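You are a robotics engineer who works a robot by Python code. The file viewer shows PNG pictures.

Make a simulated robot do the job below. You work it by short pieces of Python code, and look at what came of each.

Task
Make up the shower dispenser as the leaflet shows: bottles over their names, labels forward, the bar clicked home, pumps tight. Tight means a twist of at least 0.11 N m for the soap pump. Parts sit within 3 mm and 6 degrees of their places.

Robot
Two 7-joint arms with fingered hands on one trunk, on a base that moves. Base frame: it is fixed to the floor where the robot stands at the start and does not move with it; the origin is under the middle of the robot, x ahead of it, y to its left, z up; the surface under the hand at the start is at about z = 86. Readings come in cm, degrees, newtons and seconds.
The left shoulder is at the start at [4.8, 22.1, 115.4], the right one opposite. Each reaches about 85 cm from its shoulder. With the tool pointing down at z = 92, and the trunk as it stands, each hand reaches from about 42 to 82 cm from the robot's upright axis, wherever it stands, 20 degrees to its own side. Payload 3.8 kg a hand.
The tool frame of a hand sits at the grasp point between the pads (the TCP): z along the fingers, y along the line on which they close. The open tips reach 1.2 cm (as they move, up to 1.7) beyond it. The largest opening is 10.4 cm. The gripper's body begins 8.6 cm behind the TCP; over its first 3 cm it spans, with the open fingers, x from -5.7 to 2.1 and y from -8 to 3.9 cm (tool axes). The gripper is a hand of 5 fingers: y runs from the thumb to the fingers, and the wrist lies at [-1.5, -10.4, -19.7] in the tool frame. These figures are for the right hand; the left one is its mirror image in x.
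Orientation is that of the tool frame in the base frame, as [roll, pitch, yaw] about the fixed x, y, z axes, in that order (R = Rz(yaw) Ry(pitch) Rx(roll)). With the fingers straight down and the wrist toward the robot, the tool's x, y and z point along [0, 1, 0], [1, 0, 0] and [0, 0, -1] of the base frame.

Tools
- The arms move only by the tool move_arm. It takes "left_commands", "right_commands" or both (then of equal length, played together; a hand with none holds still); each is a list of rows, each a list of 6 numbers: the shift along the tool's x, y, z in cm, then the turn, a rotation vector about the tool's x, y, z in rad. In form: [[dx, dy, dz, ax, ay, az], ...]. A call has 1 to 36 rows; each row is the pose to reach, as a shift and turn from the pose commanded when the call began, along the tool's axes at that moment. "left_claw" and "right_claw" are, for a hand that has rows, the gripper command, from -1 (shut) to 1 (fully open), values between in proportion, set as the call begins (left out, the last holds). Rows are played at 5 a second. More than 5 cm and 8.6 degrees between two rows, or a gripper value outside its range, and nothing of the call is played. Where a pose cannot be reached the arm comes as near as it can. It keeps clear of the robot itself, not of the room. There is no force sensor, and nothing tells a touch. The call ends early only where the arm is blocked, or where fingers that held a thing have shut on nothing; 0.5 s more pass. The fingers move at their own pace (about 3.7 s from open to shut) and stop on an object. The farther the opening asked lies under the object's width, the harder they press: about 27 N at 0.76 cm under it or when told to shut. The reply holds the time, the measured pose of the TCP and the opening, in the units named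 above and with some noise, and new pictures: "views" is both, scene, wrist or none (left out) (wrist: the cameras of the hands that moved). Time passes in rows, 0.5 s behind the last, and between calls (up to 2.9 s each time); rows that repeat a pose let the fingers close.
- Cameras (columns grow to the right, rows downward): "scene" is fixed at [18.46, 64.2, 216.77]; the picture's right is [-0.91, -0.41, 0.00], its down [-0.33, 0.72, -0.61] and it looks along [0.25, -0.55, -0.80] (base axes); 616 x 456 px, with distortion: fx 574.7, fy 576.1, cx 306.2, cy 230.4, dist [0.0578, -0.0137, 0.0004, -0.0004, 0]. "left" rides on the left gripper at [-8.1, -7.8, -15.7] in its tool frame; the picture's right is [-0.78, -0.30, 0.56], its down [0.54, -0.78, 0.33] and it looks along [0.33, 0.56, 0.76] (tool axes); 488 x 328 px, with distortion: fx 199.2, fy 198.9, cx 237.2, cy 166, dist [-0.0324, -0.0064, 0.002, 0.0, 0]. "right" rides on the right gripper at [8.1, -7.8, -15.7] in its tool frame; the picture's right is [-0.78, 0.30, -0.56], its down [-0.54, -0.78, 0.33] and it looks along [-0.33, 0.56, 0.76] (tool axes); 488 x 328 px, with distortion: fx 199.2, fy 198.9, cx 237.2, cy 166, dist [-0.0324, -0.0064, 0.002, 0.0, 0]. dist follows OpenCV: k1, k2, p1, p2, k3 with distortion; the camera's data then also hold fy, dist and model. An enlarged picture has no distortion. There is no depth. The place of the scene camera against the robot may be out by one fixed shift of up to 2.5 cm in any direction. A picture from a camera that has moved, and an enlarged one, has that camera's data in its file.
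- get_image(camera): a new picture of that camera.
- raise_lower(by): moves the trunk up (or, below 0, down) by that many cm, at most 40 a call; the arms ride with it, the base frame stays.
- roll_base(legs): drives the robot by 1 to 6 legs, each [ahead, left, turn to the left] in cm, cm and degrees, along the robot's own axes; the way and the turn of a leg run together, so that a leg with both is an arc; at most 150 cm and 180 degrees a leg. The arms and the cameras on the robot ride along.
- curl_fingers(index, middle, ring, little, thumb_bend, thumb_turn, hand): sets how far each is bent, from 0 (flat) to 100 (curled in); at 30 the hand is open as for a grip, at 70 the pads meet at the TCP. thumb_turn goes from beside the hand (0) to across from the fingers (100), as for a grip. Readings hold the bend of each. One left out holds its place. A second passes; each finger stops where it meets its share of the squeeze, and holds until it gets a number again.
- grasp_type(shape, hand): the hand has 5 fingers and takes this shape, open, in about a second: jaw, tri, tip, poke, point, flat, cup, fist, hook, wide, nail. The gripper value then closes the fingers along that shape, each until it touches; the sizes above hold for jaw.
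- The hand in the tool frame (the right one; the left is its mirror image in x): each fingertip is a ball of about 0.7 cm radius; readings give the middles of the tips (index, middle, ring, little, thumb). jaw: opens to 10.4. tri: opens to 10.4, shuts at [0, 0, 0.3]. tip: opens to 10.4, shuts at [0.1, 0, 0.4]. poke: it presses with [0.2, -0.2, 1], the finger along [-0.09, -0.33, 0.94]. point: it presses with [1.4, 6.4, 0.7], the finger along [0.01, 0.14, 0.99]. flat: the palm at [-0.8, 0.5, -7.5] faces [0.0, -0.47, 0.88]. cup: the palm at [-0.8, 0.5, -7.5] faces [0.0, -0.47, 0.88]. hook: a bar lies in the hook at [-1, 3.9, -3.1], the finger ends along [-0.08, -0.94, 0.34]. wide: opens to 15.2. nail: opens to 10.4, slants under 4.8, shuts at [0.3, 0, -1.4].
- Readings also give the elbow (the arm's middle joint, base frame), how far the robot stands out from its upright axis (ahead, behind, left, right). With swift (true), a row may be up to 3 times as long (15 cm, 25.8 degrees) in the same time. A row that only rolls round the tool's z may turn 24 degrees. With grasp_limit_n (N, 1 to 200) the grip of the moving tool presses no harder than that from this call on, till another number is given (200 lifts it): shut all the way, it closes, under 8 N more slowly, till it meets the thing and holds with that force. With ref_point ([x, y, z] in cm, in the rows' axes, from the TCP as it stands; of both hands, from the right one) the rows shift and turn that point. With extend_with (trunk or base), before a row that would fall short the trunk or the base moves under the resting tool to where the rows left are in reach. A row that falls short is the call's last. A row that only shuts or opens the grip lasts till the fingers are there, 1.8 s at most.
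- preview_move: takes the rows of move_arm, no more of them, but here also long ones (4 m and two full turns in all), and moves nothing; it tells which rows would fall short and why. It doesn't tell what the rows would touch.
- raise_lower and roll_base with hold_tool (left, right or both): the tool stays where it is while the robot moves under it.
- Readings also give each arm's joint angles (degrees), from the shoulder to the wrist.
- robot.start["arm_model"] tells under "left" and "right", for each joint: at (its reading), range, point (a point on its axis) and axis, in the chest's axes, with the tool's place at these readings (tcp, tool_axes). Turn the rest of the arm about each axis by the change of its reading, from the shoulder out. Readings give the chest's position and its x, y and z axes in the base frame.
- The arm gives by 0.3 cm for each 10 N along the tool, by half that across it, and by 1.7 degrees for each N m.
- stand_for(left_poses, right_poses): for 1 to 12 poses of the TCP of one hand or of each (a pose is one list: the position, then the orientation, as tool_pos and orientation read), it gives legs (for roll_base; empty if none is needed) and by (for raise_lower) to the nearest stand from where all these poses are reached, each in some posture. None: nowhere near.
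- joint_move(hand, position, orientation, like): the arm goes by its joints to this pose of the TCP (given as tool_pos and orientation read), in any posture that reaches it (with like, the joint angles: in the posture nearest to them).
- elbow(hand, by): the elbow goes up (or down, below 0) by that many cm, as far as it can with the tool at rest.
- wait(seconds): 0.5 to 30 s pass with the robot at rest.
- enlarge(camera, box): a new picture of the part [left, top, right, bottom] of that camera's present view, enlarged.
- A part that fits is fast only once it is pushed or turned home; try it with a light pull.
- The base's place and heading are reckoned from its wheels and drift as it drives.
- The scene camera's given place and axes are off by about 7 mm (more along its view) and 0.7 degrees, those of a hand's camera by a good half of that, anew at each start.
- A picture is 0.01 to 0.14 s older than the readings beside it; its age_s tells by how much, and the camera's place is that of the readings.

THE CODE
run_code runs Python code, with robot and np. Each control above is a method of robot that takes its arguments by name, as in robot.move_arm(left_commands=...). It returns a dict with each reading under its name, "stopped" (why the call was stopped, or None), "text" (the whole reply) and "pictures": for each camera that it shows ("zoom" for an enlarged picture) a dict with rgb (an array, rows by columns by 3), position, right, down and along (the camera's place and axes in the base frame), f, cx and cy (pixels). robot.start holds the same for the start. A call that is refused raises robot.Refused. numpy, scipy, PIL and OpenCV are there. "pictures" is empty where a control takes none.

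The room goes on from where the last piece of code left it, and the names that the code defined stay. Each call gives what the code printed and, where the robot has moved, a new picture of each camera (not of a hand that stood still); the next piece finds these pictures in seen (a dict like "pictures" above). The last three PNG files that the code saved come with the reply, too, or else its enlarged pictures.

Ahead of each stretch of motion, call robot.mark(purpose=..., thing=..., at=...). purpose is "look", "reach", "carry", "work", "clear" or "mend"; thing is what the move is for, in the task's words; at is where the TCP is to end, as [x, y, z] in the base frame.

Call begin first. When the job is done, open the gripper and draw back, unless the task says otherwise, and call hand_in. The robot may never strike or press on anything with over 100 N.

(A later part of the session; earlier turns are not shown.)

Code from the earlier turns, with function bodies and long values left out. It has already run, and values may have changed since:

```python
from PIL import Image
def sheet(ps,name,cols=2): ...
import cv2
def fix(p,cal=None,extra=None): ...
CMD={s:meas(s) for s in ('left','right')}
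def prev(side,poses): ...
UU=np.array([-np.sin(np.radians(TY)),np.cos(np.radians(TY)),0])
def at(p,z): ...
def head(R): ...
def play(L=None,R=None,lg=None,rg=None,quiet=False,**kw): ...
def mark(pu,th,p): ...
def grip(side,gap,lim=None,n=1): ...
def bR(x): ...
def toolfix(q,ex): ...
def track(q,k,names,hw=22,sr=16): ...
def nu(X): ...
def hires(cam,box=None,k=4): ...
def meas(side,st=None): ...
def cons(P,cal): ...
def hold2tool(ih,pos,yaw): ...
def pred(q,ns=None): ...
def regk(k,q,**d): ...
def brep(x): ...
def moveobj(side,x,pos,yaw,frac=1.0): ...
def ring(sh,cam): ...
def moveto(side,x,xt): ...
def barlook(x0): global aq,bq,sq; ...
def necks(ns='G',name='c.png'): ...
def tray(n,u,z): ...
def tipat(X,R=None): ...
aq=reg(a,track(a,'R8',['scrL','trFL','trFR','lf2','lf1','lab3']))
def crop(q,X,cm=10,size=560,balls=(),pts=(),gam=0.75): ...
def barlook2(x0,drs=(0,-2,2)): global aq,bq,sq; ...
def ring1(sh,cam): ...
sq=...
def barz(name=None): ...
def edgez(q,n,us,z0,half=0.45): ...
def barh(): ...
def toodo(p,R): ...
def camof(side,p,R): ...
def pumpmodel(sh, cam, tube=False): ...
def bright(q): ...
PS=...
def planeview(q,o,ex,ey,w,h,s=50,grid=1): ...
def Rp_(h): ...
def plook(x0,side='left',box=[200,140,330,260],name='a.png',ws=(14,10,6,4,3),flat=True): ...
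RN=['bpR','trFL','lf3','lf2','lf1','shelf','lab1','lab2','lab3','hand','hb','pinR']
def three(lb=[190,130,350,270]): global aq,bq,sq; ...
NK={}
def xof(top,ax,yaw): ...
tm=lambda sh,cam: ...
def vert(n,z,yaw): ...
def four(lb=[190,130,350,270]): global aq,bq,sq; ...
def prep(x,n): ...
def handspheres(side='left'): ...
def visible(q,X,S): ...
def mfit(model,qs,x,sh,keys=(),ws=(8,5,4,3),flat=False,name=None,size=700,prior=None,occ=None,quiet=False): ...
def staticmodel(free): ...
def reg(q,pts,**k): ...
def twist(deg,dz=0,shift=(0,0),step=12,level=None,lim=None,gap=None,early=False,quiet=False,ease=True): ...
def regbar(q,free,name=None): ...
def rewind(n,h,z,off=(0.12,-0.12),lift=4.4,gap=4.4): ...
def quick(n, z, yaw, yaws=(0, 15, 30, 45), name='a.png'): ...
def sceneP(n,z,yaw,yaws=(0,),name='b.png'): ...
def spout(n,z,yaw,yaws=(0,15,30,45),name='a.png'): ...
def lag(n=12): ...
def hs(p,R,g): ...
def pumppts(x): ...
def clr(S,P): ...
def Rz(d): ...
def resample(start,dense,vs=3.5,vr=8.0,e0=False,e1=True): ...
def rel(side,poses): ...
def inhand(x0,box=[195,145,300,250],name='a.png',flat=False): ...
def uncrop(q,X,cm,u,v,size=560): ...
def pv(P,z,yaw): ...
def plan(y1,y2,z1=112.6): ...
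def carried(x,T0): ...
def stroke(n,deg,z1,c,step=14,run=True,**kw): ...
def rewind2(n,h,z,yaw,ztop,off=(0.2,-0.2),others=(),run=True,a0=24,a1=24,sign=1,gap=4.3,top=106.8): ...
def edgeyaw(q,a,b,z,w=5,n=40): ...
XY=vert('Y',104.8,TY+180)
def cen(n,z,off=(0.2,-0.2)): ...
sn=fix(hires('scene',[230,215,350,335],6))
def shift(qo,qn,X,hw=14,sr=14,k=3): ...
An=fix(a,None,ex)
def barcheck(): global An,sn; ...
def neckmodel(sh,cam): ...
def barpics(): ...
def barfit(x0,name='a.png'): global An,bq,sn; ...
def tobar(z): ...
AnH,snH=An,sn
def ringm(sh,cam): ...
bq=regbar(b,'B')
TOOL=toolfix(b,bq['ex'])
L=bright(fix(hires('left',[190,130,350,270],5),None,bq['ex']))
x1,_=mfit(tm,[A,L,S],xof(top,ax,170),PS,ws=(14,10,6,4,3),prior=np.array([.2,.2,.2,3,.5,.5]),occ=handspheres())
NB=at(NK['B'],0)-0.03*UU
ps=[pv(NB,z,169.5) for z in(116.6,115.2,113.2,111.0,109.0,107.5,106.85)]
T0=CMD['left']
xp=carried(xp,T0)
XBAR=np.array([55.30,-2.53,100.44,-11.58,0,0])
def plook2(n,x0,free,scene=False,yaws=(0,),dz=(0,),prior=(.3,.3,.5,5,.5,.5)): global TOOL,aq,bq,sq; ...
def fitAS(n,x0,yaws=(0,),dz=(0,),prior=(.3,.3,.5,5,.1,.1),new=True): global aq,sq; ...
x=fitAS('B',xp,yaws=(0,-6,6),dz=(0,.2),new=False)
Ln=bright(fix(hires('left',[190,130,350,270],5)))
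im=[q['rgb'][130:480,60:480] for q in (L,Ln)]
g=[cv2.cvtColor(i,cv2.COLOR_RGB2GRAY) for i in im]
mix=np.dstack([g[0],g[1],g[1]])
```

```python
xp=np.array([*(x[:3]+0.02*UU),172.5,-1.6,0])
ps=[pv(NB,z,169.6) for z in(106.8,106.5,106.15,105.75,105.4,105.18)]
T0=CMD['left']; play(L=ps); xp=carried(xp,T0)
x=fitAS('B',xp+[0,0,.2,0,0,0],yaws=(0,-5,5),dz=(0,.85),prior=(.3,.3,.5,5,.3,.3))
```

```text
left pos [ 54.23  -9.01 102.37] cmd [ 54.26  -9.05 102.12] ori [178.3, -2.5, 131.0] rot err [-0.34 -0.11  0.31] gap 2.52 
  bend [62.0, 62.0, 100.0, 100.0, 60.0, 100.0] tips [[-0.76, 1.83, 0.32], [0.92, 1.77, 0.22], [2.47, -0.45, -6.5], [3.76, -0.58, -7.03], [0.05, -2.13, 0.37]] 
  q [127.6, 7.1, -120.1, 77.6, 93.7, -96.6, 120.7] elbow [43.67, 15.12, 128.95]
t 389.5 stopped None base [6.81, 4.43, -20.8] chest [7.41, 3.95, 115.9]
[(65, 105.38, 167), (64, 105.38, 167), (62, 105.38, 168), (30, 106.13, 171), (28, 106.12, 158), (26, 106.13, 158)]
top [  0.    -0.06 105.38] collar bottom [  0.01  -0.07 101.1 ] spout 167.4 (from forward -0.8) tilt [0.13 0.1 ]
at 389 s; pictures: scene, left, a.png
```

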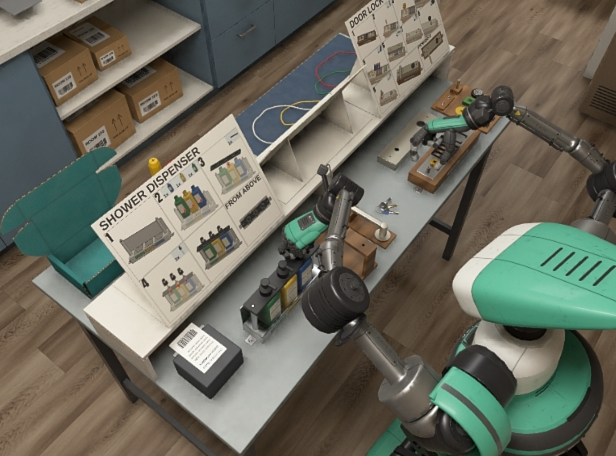

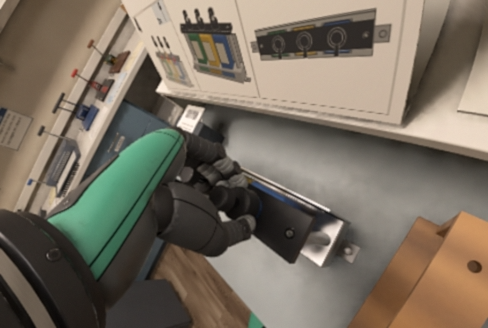

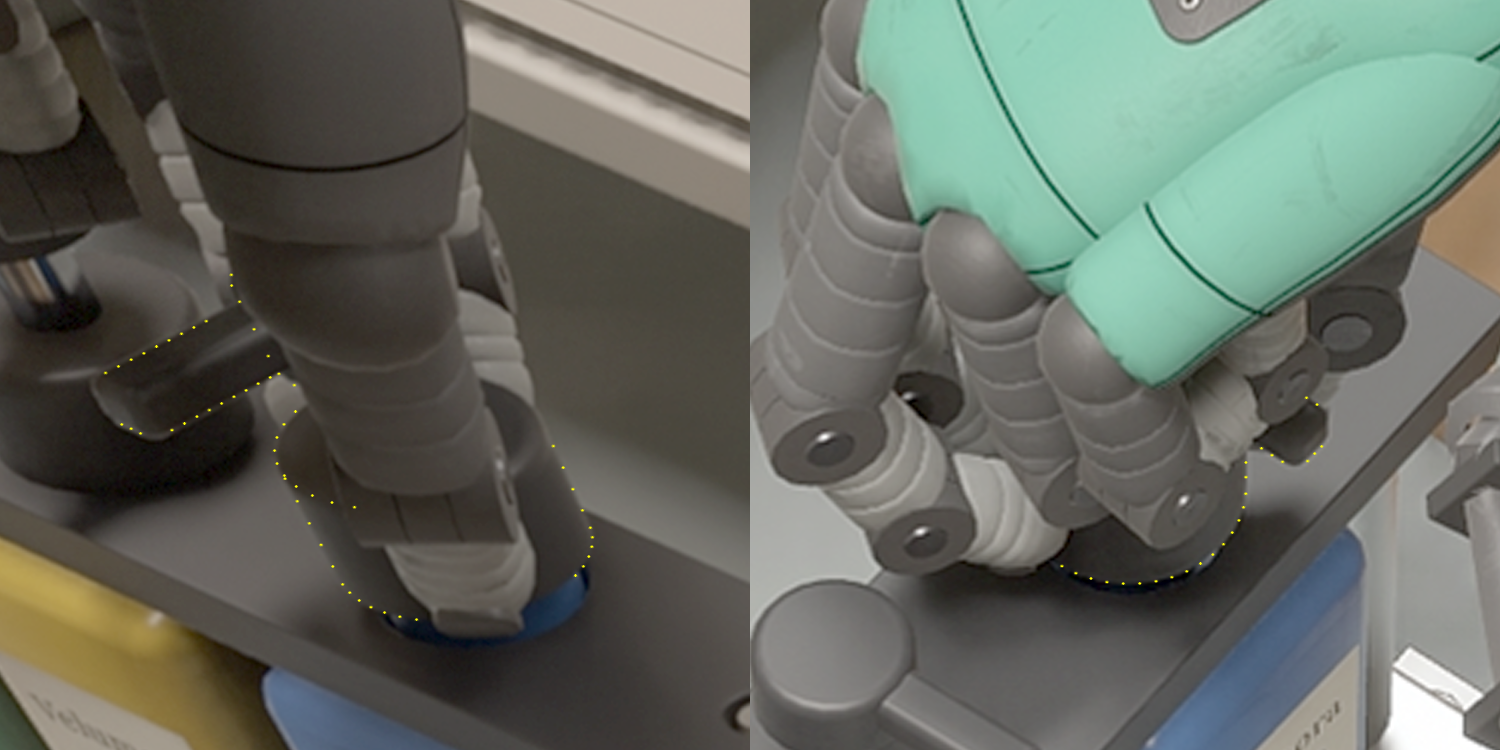

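```python
def barsame():
    global An,sn
    a=hires('right',[0,0,250,250],4); ex=reg(a,[t for t in track(a,'R9',RN) if t[0]!='pinR'])['ex']; An=fix(a,None,ex); sn=fix(hires('scene',[230,215,350,335],6))
    print('bar px shift: right cam R',*shift(AnH,An,tray(-2.09,-12.34,100.1),hw=10,k=6)[::2],'L',*shift(AnH,An,tray(-2.09,12.34,100.3),hw=8,k=6)[::2],'| scene R',*shift(snH,sn,tray(-2.09,-12.34,100.1),hw=10,sr=8,k=6)[::2],'L',*shift(snH,sn,tray(-2.09,12.34,100.3),hw=8,sr=8,k=6)[::2])
def sceneP(n,z,yaw,yaws=(0,),name='b.png'):
    q=bright(fix(hires('scene',[240,215,340,310],6))); occ=handspheres(); out=[]
    for y in yaws: out.append(mfit(pumpmodel,[q],[*at(NK[n],z),yaw+y,0,0],PS,ws=(10,6,4,3),prior=np.array([.05,.05,.02,8,.01,.01]),occ=occ,quiet=True))
    out.sort(key=lambda o:-o[1]['inl']); x=out[0][0]; print('scene',[(o[1]['inl'],round(o[0][3])) for o in out],end=' '); prep(x,n)
    X=pumpmodel(PS,bR(x).T@(q['position']-x[:3]))[0]@bR(x).T+x[:3]
    if name: Image.fromarray(crop(q,at(NK[n],102),12,600,pts=X[visible(q,X,occ)],gam=1)).save(name)
    return x
ps=stroke('B',-186,101.98,(0.22,-0.2),step=13,run=False)
print(min(clr(hs(*q,2.5),pumppts(XY))[0] for q in ps), prev('left',ps).split('\n')[0])
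mark('work','soap pump on the body wash bottle',ps[-1][0])
play(L=ps)
x=sceneP('B',105.22,167.4-186,(0,10)); y=x[3]; barsame()
xx=inhand(np.array([*at(meas('left')[0],105.22),y,0,0]),name=None)
```

```text
0.77 every row is in reach
left pos [ 54.01  -8.94 102.13] cmd [ 54.06  -8.91 101.98] ori [178.0, -2.8, -55.1] rot err [-0.07  0.13  0.19] gap 2.3 
  bend [62.0, 62.0, 100.0, 100.0, 61.0, 100.0] tips [[-0.82, 1.68, 0.4], [0.92, 1.77, 0.22], [2.47, -0.45, -6.5], [3.76, -0.58, -7.03], [0.07, -2.1, 0.31]] 
  q [102.9, 21.0, -88.4, 51.6, 130.8, -94.7, -90.9] elbow [48.2, 20.28, 118.47]
t 393.0 stopped None base [6.81, 4.43, -20.8] chest [7.43, 3.95, 115.95]
scene [(73, -18), (71, -19)] top [  0.03  -0.09 105.22] collar bottom [  0.03  -0.09 100.94] spout -18.5 (from forward 173.3) tilt [0. 0.]
bar px shift: right cam R [ 0.17 -0.33] 0.74 L [-0.33 -1.  ] 1.0 | scene R [ 0.   -0.17] 1.0 L [ 0.   -0.17] 0.96
fit [ 54.14  -8.67 105.33 -41.71   0.87   0.88] {} med 0.56 inliers 46 of 61
in hand [ 0.25 -0.05 -3.12]
at 393 s; pictures: scene, left, b.png
```

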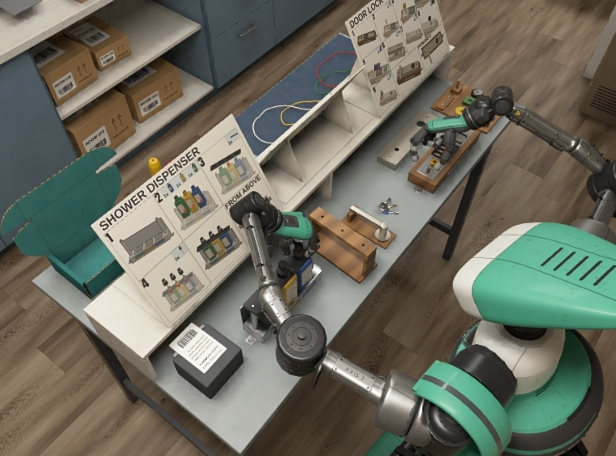

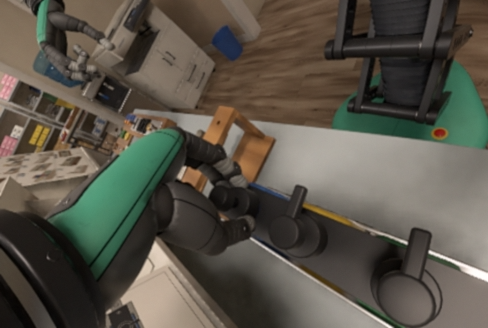

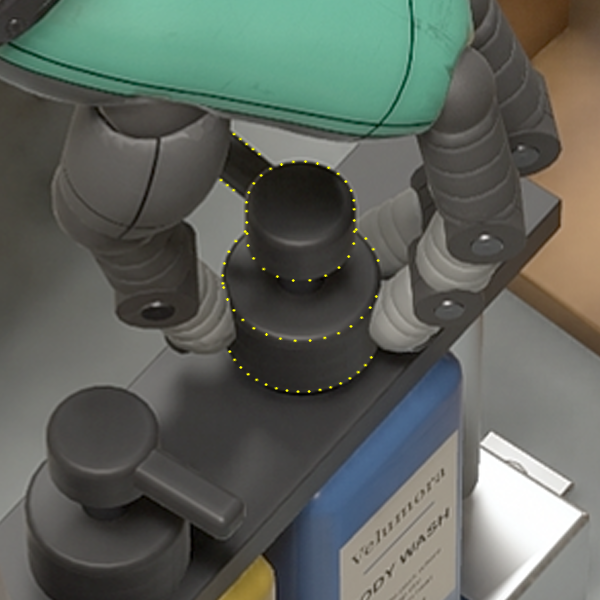

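```python
OB=(0.2,-0.32); XY=vert('Y',104.8,170.5)
ps=rewind2('B',50,102.25,y,105.22,off=OB,others=[XY],a0=8,a1=8,run=False,top=106.9,gap=3.9)
play(L=ps,lg=3.9)
y,r=quick('B',105.22,y,(0,-8,8)); barsame()
```

```text
own spout 0.64 others [np.float64(0.93)] rel end -68.45415935077847 21 every row is in reach
left pos [ 54.17  -8.91 102.4 ] cmd [ 54.11  -9.1  102.25] ori [179.9, -0.1, 137.0] rot err [ 0.14  0.01 -0.03] gap 3.88 
  bend [55.0, 55.0, 95.0, 96.0, 55.0, 100.0] tips [[-0.84, 2.63, 0.26], [0.89, 2.62, 0.36], [2.47, -0.67, -5.47], [3.68, -0.8, -6.19], [0.0, -2.67, 0.35]] 
  q [128.5, 6.6, -121.0, 76.8, 97.2, -96.6, 126.4] elbow [43.71, 14.82, 129.22]
t 398.6 stopped None base [6.81, 4.43, -20.8] chest [7.56, 3.82, 115.85]
[(58, -20), (57, -20), (54, -20)] spout -20.3 from forward 171.4, to hand -70.1, hand 49.8 in hand [-0.04  0.   -3.05]
bar px shift: right cam R [0.33 0.17] 0.81 L [ 0.   -0.17] 1.0 | scene R [ 0.17 -4.17] 0.85 L [0. 0.] 1.0
at 399 s; pictures: scene, left, a.png
```

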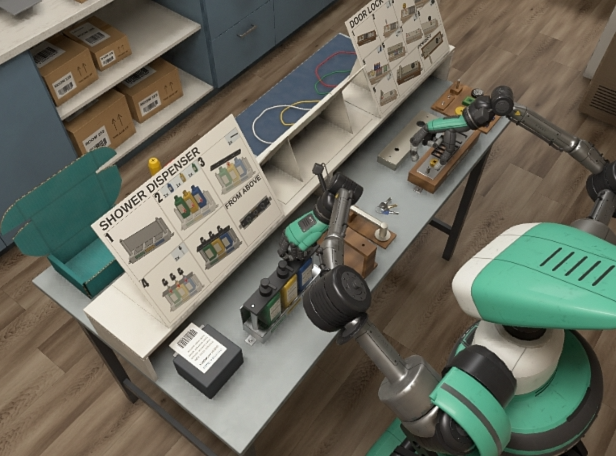

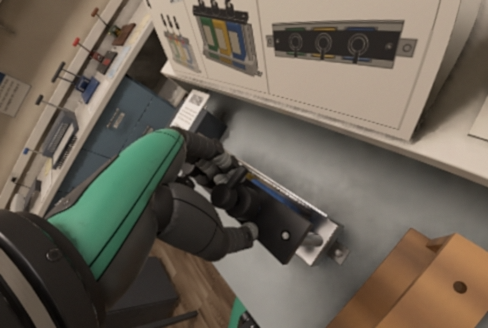

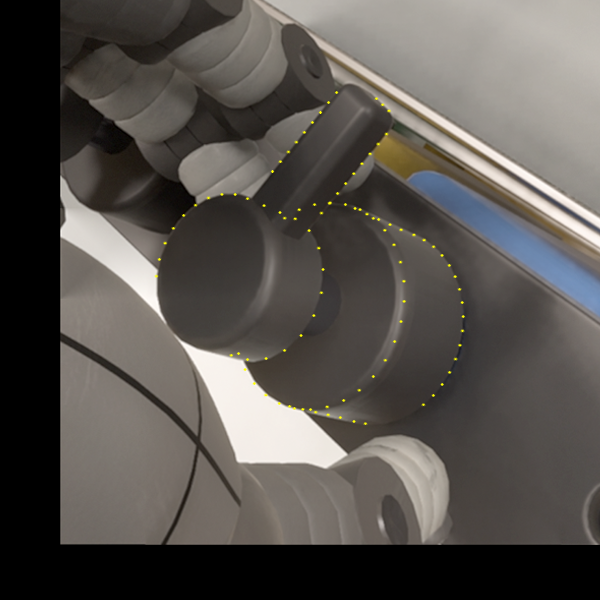

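```python
grip('left',0,9)
stroke('B',-191,101.97,(0.23,-0.22),step=13)
y,r=quick('B',105.05,y-191,(0,8,16),name='c.png'); barsame()
assert abs(r+70)<12
OB=(0.26,-0.35)
ps=rewind2('B',50,102.2,y,105.05,off=OB,others=[XY],a0=8,a1=16,run=False,top=106.75,gap=3.9)
play(L=ps,lg=3.9)
x=fitAS('B',vert('B',105.05,y+360),yaws=(0,-5,5),dz=(0,.3),prior=(.3,.3,.5,5,.1,.1)); barsame()
```

```text
left pos [ 54.07  -8.99 102.27] cmd [ 54.11  -9.1  102.25] ori [179.8, -0.2, 137.0] rot err [ 0.28  0.02 -0.03] gap 2.39 
  bend [60.0, 61.0, 98.0, 99.0, 60.0, 100.0] tips [[-0.87, 1.89, 0.41], [0.88, 1.95, 0.35], [2.48, -0.72, -5.96], [3.59, -0.85, -6.61], [0.06, -1.99, 0.34]] 
  q [128.4, 6.5, -121.1, 76.7, 97.2, -96.6, 126.4] elbow [43.71, 14.82, 129.22]
t 399.9 stopped None base [6.81, 4.43, -20.8] chest [7.58, 3.83, 115.85]
left pos [ 54.28  -8.79 101.91] cmd [ 54.23  -8.93 101.97] ori [179.8, 0.0, -54.0] rot err [-0.13  0.16 -0.03] gap 2.35 
  bend [60.0, 61.0, 100.0, 100.0, 61.0, 100.0] tips [[-0.87, 1.89, 0.41], [0.88, 1.95, 0.35], [2.5, -0.36, -6.53], [3.64, -0.51, -7.09], [0.03, -1.95, 0.31]] 
  q [103.1, 18.8, -88.3, 48.8, 129.1, -96.5, -88.8] elbow [47.92, 19.5, 118.46]
t 404.3 stopped None base [6.81, 4.43, -20.8] chest [7.47, 3.86, 115.94]
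[(57, -210), (46, -200), (44, -197)] spout -210.3 from forward -18.5, to hand -69.2, hand -141.1 in hand [-0.03 -0.09 -3.13]
bar px shift: right cam R [0. 0.] 0.72 L [-0.33 -0.5 ] 1.0 | scene R [ 0.   -0.17] 1.0 L [ 0.   -0.17] 0.97
own spout 0.65 others [np.float64(0.95)] rel end 99.71279869239805 20 every row is in reach
left pos [ 54.1   -8.96 102.07] cmd [ 54.16  -9.14 102.2 ] ori [179.8, 0.1, 136.9] rot err [ 0.09 -0.21 -0.13] gap 3.74 
  bend [55.0, 55.0, 95.0, 96.0, 56.0, 100.0] tips [[-0.89, 2.57, 0.5], [0.76, 2.68, 0.44], [2.47, -0.7, -5.67], [3.7, -0.77, -6.21], [-0.03, -2.64, 0.33]] 
  q [128.3, 6.7, -120.9, 77.0, 96.8, -96.5, 126.8] elbow [43.78, 14.92, 129.05]
t 409.5 stopped None base [6.81, 4.43, -20.8] chest [7.46, 3.88, 115.7]
[(40, 105.02, 151), (39, 105.0, 150), (37, 105.04, 152), (34, 105.09, 152), (26, 105.04, 131), (24, 105.8, 134)]
top [ -0.    -0.03 105.02] collar bottom [ -0.    -0.03 100.74] spout 150.6 (from forward -17.6) tilt [0. 0.]
bar px shift: right cam R [0.33 0.  ] 0.8 L [-0.33 -0.33] 1.0 | scene R [-1.83 -1.33] 0.79 L [0. 0.] 1.0
at 409 s; pictures: scene, c.png, a.png
```

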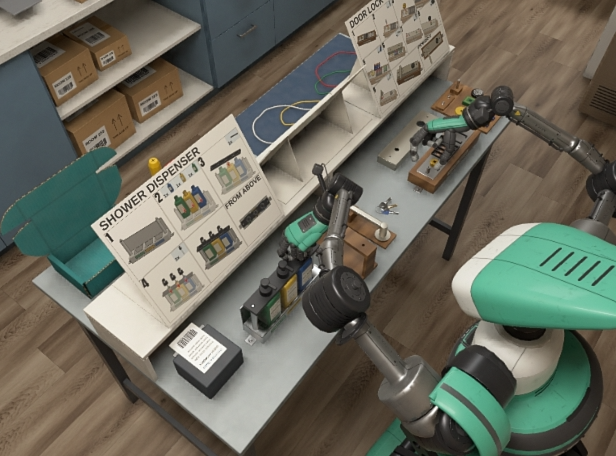

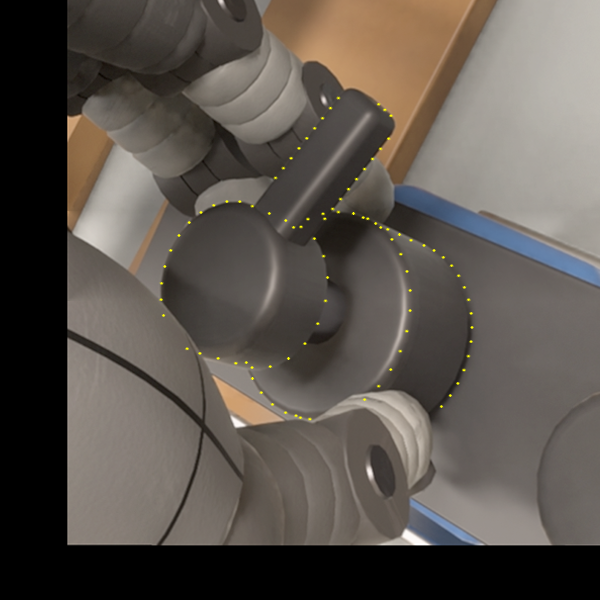

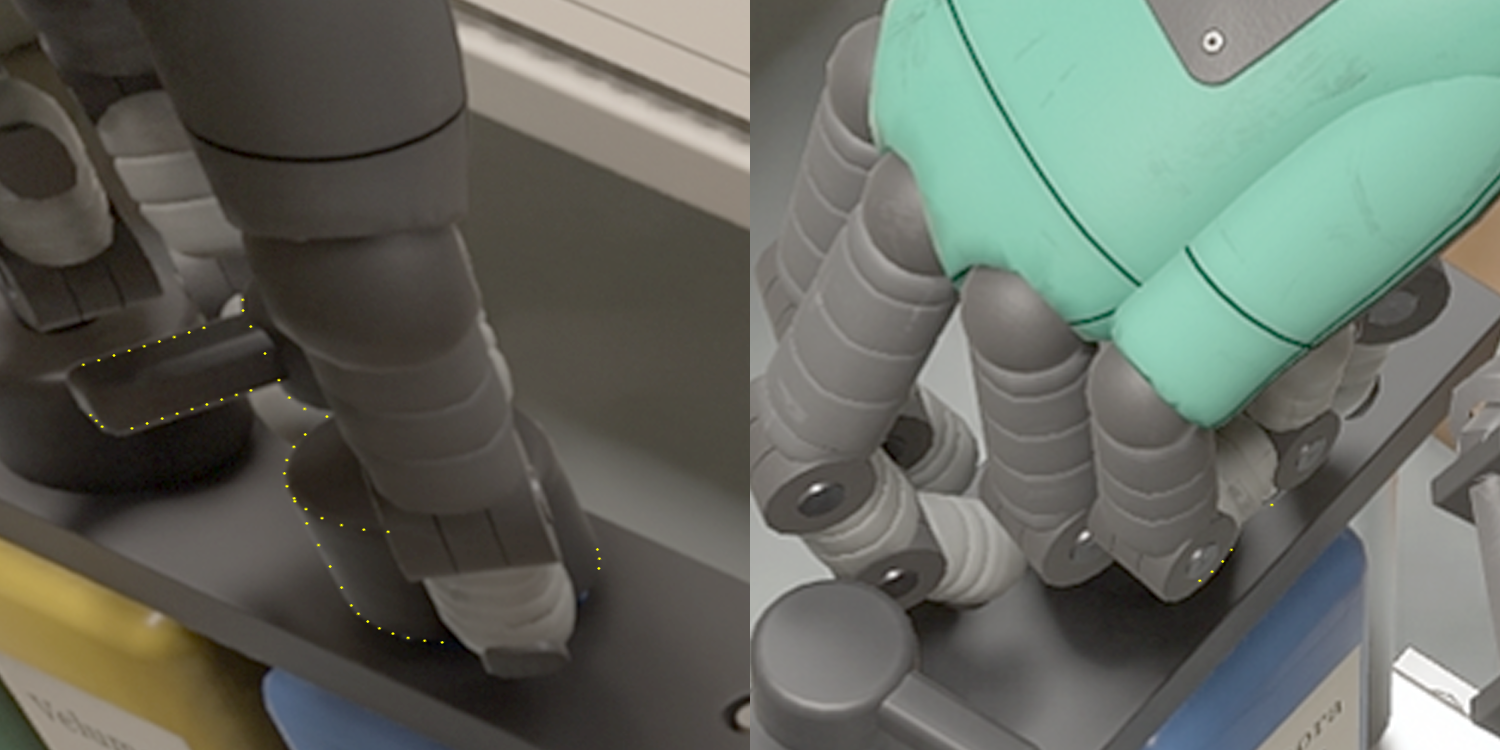

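```python
grip('left',0,9)
stroke('B',-191,101.93,(0.27,-0.22),step=13)
x=sceneP('B',104.88,150.6-191,(0,10,-10)); y=x[3]; barsame(); assert abs(y+40)<9
ps=rewind2('B',52,102.12,y,104.9,off=OB,others=[XY],a0=8,a1=16,run=False,top=106.6,gap=3.9)
play(L=ps,lg=3.9)
y,r=quick('B',104.88,y,(0,-8,8)); barsame()
```

```text
left pos [ 54.09  -8.95 102.06] cmd [ 54.16  -9.14 102.2 ] ori [179.8, 0.1, 136.9] rot err [ 0.09 -0.21 -0.13] gap 2.23 
  bend [61.0, 61.0, 100.0, 100.0, 60.0, 100.0] tips [[-0.91, 1.83, 0.48], [0.67, 1.9, 0.35], [2.56, -0.79, -6.4], [3.59, -0.68, -6.98], [-0.04, -2.07, 0.26]] 
  q [128.3, 6.6, -120.9, 77.0, 96.8, -96.5, 126.9] elbow [43.78, 14.92, 129.05]
t 411.4 stopped None base [6.81, 4.43, -20.8] chest [7.47, 3.88, 115.7]
left pos [ 54.12  -8.89 101.78] cmd [ 54.26  -8.9  101.93] ori [179.9, 0.1, -53.8] rot err [0.01 0.14 0.17] gap 2.45 
  bend [61.0, 62.0, 100.0, 100.0, 59.0, 100.0] tips [[-0.92, 1.75, 0.4], [0.97, 1.82, 0.42], [2.53, -0.35, -6.6], [3.74, -0.6, -7.03], [-0.04, -2.07, 0.26]] 
  q [103.2, 19.2, -88.5, 49.8, 129.2, -96.2, -88.5] elbow [47.96, 19.54, 118.24]
t 415.1 stopped None base [6.81, 4.43, -20.8] chest [7.48, 3.86, 115.71]
scene [(75, -39), (73, -39), (67, -50)] top [  0.09  -0.07 104.88] collar bottom [  0.09  -0.07 100.6 ] spout -39.2 (from forward 152.6) tilt [0. 0.]
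bar px shift: right cam R [0.17 0.17] 0.72 L [-0.17 -0.5 ] 1.0 | scene R [ 0.   -0.17] 1.0 L [ 0.   -0.17] 0.97
own spout 0.67 others [np.float64(0.88)] rel end -91.17150609064319 20 every row is in reach
left pos [ 54.13  -9.   101.97] cmd [ 54.16  -9.14 102.12] ori [179.8, 0.1, 139.1] rot err [ 0.1  -0.2   0.07] gap 3.85 
  bend [55.0, 55.0, 95.0, 96.0, 55.0, 100.0] tips [[-0.88, 2.6, 0.46], [0.88, 2.6, 0.45], [2.39, -0.67, -5.5], [3.58, -0.86, -6.24], [0.0, -2.69, 0.31]] 
  q [127.1, 6.5, -119.9, 75.9, 96.4, -98.1, 128.2] elbow [43.69, 14.3, 128.69]
t 420.3 stopped None base [6.81, 4.43, -20.8] chest [7.45, 3.88, 115.73]
[(51, -39), (50, -39), (38, -30)] spout -39.3 from forward 152.5, to hand -91.3, hand 52.0 in hand [-0.09 -0.11 -3.02]
bar px shift: right cam R [0.33 0.  ] 0.81 L [-0.17 -0.33] 1.0 | scene R [-7.83  1.67] 0.75 L [0. 0.] 1.0
at 420 s; pictures: scene, b.png, a.png
```

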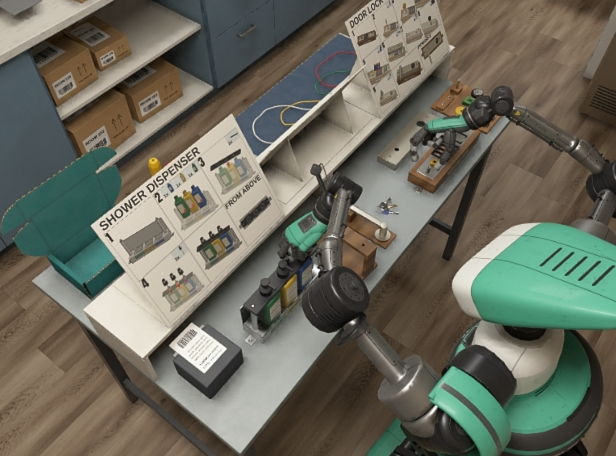

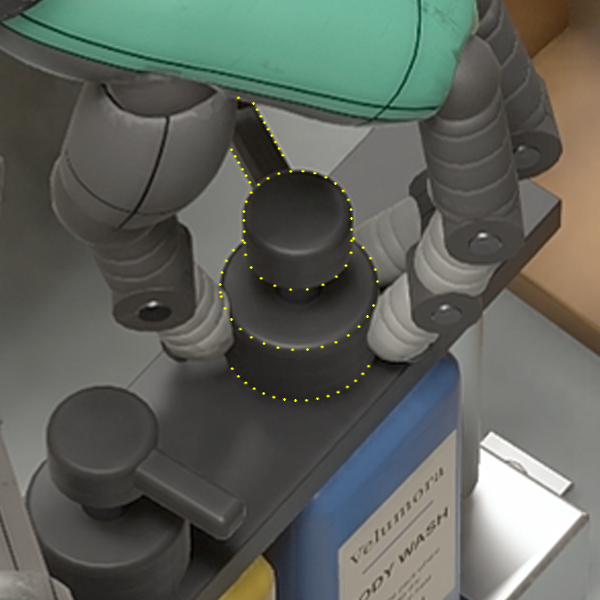

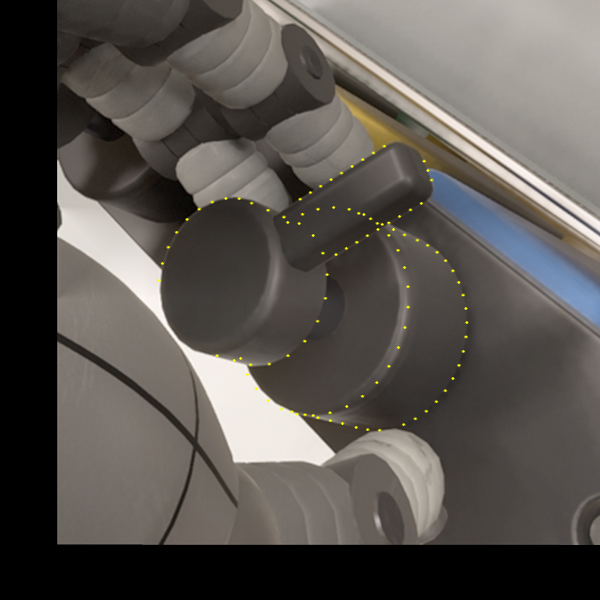

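```python
p,R=CMD['left']; p2=cen('B',102.12,(0.37,-0.46))
play(L=[(p2,R),(p2,R),(p2,R)],lg=0,grasp_limit_n=18,quiet=True)
y,r=quick('B',104.88,y,(0,),name='c.png')
twist(-140,dz=-0.19,shift=(-0.17,0.24),step=13)
y,r=quick('B',104.8,y-138,(0,8,-8)); lag(1); barsame()
```

```text
[(47, -40)] spout -39.5 from forward 152.3, to hand -91.4, hand 51.9 in hand [ 0.02 -0.15 -3.02]
left pos [ 54.11  -8.94 101.66] cmd [ 54.13  -9.   101.93] ori [179.9, 0.0, -0.6] rot err [-0.1  -0.    0.37] gap 2.26 
  bend [63.0, 62.0, 100.0, 100.0, 60.0, 100.0] tips [[-0.96, 1.7, 0.4], [0.87, 1.88, 0.42], [2.46, -0.57, -6.57], [3.7, -0.45, -7.09], [-0.07, -2.0, 0.32]] 
  q [110.6, 39.6, -97.9, 85.9, 116.9, -57.8, -29.1] elbow [47.24, 30.11, 120.48]
t 424.4 stopped None base [6.81, 4.43, -20.8] chest [7.46, 3.89, 115.72]
[(34, -178), (34, -178), (34, -178)] spout -177.7 from forward 14.0, to hand -90.0, hand -87.8 in hand [ 0.1  -0.05 -2.97]
rot lag [-0.2   0.04  0.24] sd [0. 0. 0.] pos [-0.02  0.3   0.07] sd [0. 0. 0.]
bar px shift: right cam R [0. 0.] 0.95 L [-0.17 -0.17] 1.0 | scene R [ 8. -8.] 0.39 L [0. 0.] 1.0
at 424 s; pictures: scene, left, c.png, a.png
```

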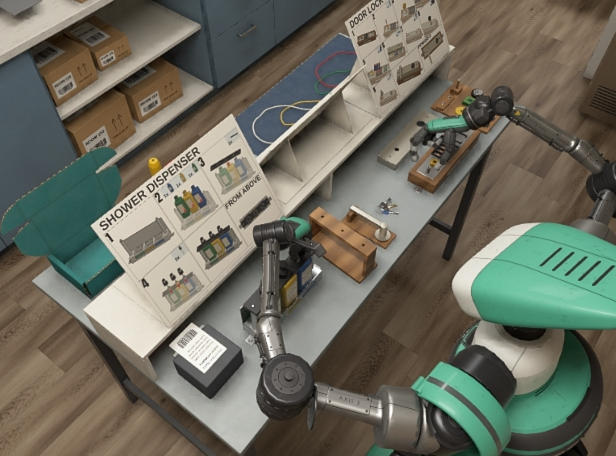

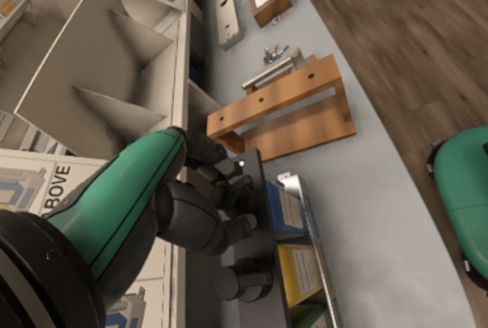

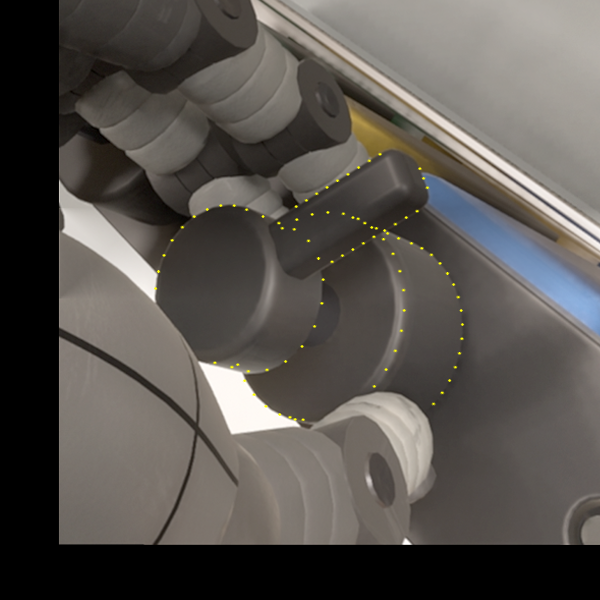

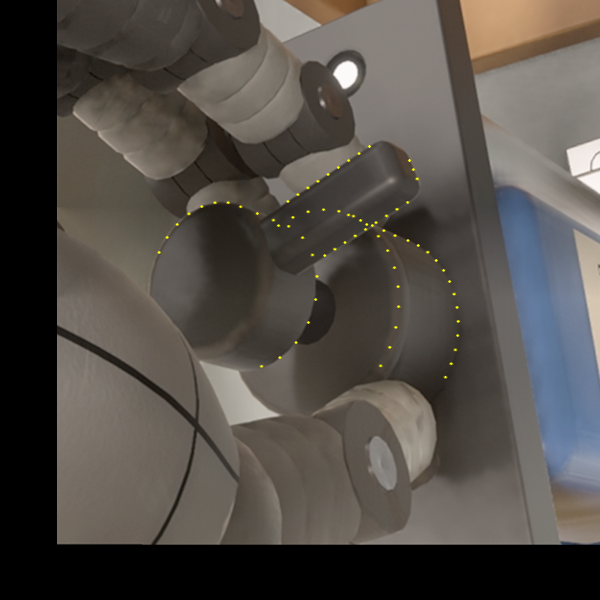

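```python
twist(-23,dz=0.0,shift=(0,0.03),step=7)
y,r=quick('B',104.8,y-16,(0,8,-8)); lag(1); barsame()
x=sceneP('B',104.8,y)
```

```text
left pos [ 54.19  -8.95 101.86] cmd [ 54.14  -8.97 101.93] ori [-179.9, 0.1, -23.7] rot err [0.13 0.06 0.27] gap 2.24 
  bend [62.0, 62.0, 100.0, 100.0, 60.0, 100.0] tips [[-0.95, 1.75, 0.36], [0.97, 1.76, 0.32], [2.46, -0.57, -6.57], [3.7, -0.45, -7.09], [-0.28, -2.04, 0.38]] 
  q [105.5, 32.9, -91.7, 71.9, 125.9, -73.1, -57.2] elbow [47.92, 26.47, 118.99]
t 425.8 stopped None base [6.81, 4.43, -20.8] chest [7.47, 3.88, 115.72]
[(52, -195), (51, -195), (34, -183)] spout -194.6 from forward -2.8, to hand -83.9, hand -110.8 in hand [-0.03 -0.09 -3.04]
rot lag [0.01 0.01 0.23] sd [0. 0. 0.] pos [-0.05  0.14 -0.19] sd [0. 0. 0.]
bar px shift: right cam R [ 0.   -0.17] 0.87 L [-0.17 -0.33] 1.0 | scene R [ 0.   -0.17] 1.0 L [-7.5  8. ] 0.36
scene [(47, -194)] top [  0.    -0.12 104.8 ] collar bottom [  0.    -0.12 100.52] spout -193.8 (from forward -2.0) tilt [-0.  0.]
at 426 s; pictures: scene, left, a.png, b.png
```

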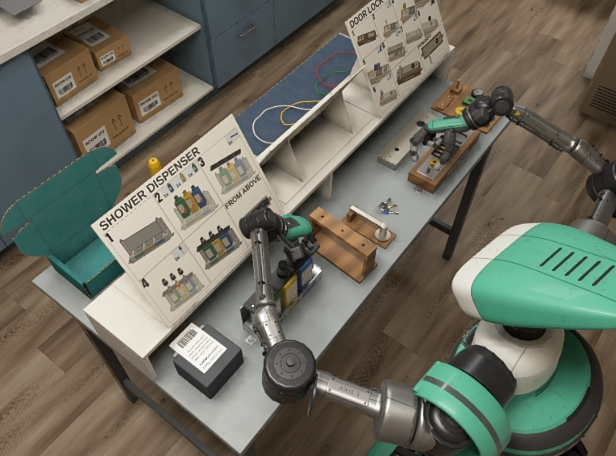

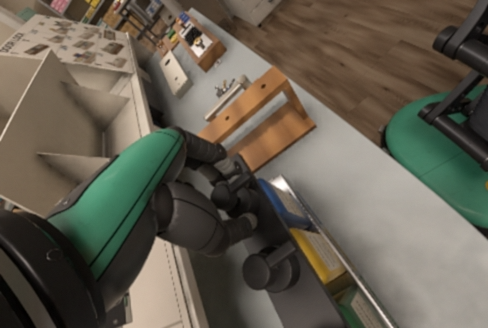

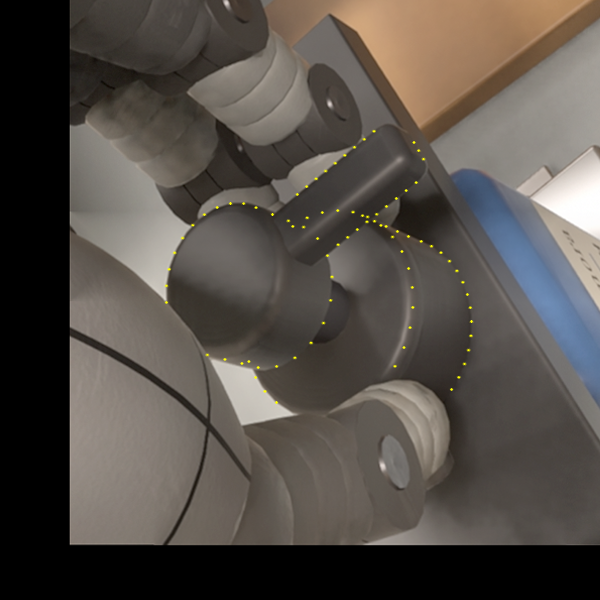

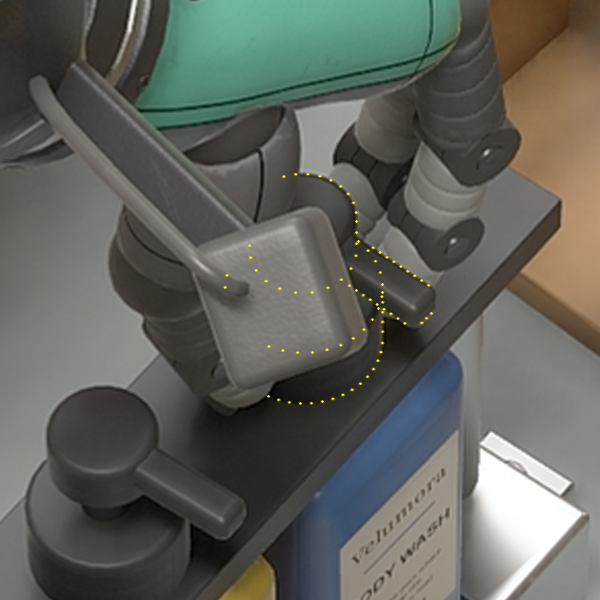

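```python
twist(-13,dz=0.0,shift=(-0.03,0.06),step=5,ease=False)
y,r=quick('B',104.8,y-1,(0,8,-8)); lag(1); barsame()
x=sceneP('B',104.8,y)
```

```text
left pos [ 54.19  -9.   101.83] cmd [ 54.12  -8.91 101.93] ori [179.6, -0.2, -36.5] rot err [-0.44  0.06  0.47] gap 2.22 
  bend [61.0, 64.0, 100.0, 100.0, 60.0, 100.0] tips [[-0.94, 1.89, 0.3], [0.98, 1.47, 0.27], [2.46, -0.57, -6.57], [3.7, -0.45, -7.09], [-0.01, -1.93, 0.19]] 
  q [103.5, 27.9, -88.9, 63.3, 128.0, -82.7, -70.8] elbow [48.25, 23.77, 117.85]
t 426.7 stopped None base [6.81, 4.42, -20.8] chest [7.56, 3.81, 115.88]
[(55, -195), (54, -195), (43, -182)] spout -194.8 from forward -3.0, to hand -71.2, hand -123.6 in hand [-0.31 -0.05 -3.03]
rot lag [-0.44  0.15  0.44] sd [0. 0. 0.] pos [-0.    0.15 -0.13] sd [0. 0. 0.]
bar px shift: right cam R [-1.83  0.33] 0.83 L [-0.67  0.33] 0.99 | scene R [1.33 1.  ] 0.99 L [-8.   -4.67] 0.32
scene [(76, -194)] top [ -0.24  -0.04 104.8 ] collar bottom [ -0.24  -0.04 100.51] spout -194.0 (from forward -2.2) tilt [ 0. -0.]
at 427 s; pictures: scene, left, a.png, b.png
```

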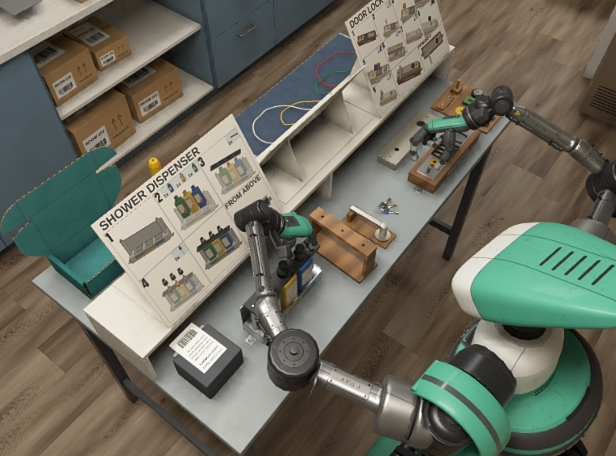

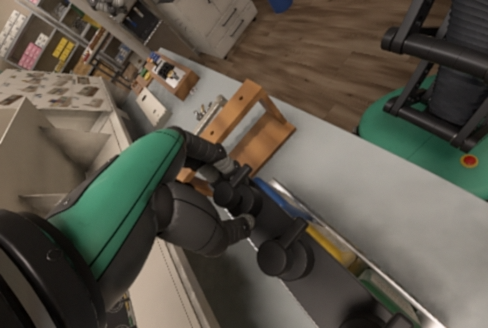

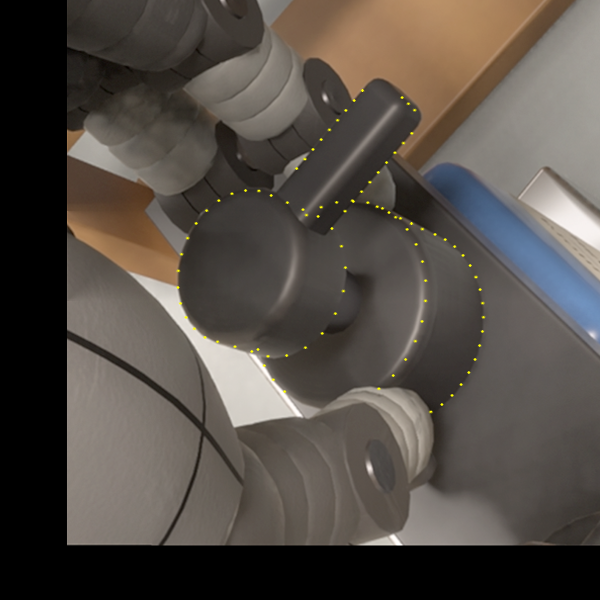

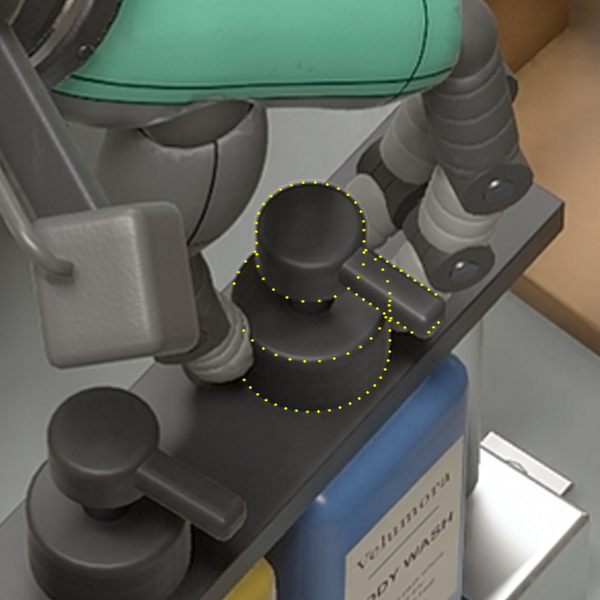

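```python
mark('clear','soap pump on the body wash bottle',cen('B',102.0))
p,R=CMD['left']
play(L=[(p,Rz(2)@R),(p-0.05*UU,Rz(3)@R),(p-0.1*UU+[0,0,.07],Rz(3)@R)],lg=3.4)
y,r=quick('B',104.8,y,(0,8,-8),name='c.png'); barsame(); barcheck(); barpics()
x=sceneP('B',104.8,y)
```

```text
left pos [ 53.92  -8.98 101.95] cmd [ 54.1   -9.01 102.  ] ori [179.9, 0.0, -33.8] rot err [-0.09  0.05  0.17] gap 3.22 
  bend [56.0, 59.0, 100.0, 100.0, 57.0, 100.0] tips [[-0.88, 2.47, 0.41], [1.06, 2.2, 0.45], [2.46, -0.57, -6.57], [3.7, -0.45, -7.09], [0.01, -2.59, 0.35]] 
  q [104.7, 28.9, -91.1, 65.3, 128.9, -80.1, -68.2] elbow [47.97, 24.23, 118.65]
t 427.8 stopped None base [6.8, 4.43, -20.8] chest [7.45, 3.86, 116.0]
[(55, -193), (54, -193), (53, -193)] spout -192.9 from forward -1.1, to hand -72.0, hand -120.8 in hand [ 0.06 -0.24 -2.98]
bar px shift: right cam R [0.83 0.  ] 0.74 L [-0.67  0.17] 0.99 | scene R [-0.83 -0.33] 0.99 L [ 8.   -2.33] 0.28
barR [ 1.5  -0.17] [-1.83 -0.17] 0.68 0.99 n,u,z [ 0.09  0.01 -0.05] [0.01]
barL [0.5  2.83] [1.83 2.  ] 0.88 0.8 n,u,z [-0.07 -0.02 -0.11] [0.01]
Glab [-0.33 -0.67] 0.99 n,z [0.01 0.04] | Ylab [-1.    0.67] 0.99 n,z [-0.07 -0.  ] | Blab [0.67 0.  ] 1.0 n,z [ 0.03 -0.03] | scene [(70, -193)] top [  0.01  -0.06 104.8 ] collar bottom [  0.01  -0.06 100.52] spout -192.6 (from forward -0.8) tilt [-0. -0.]
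at 428 s; pictures: scene, left, c.png, a.png, b.png
```

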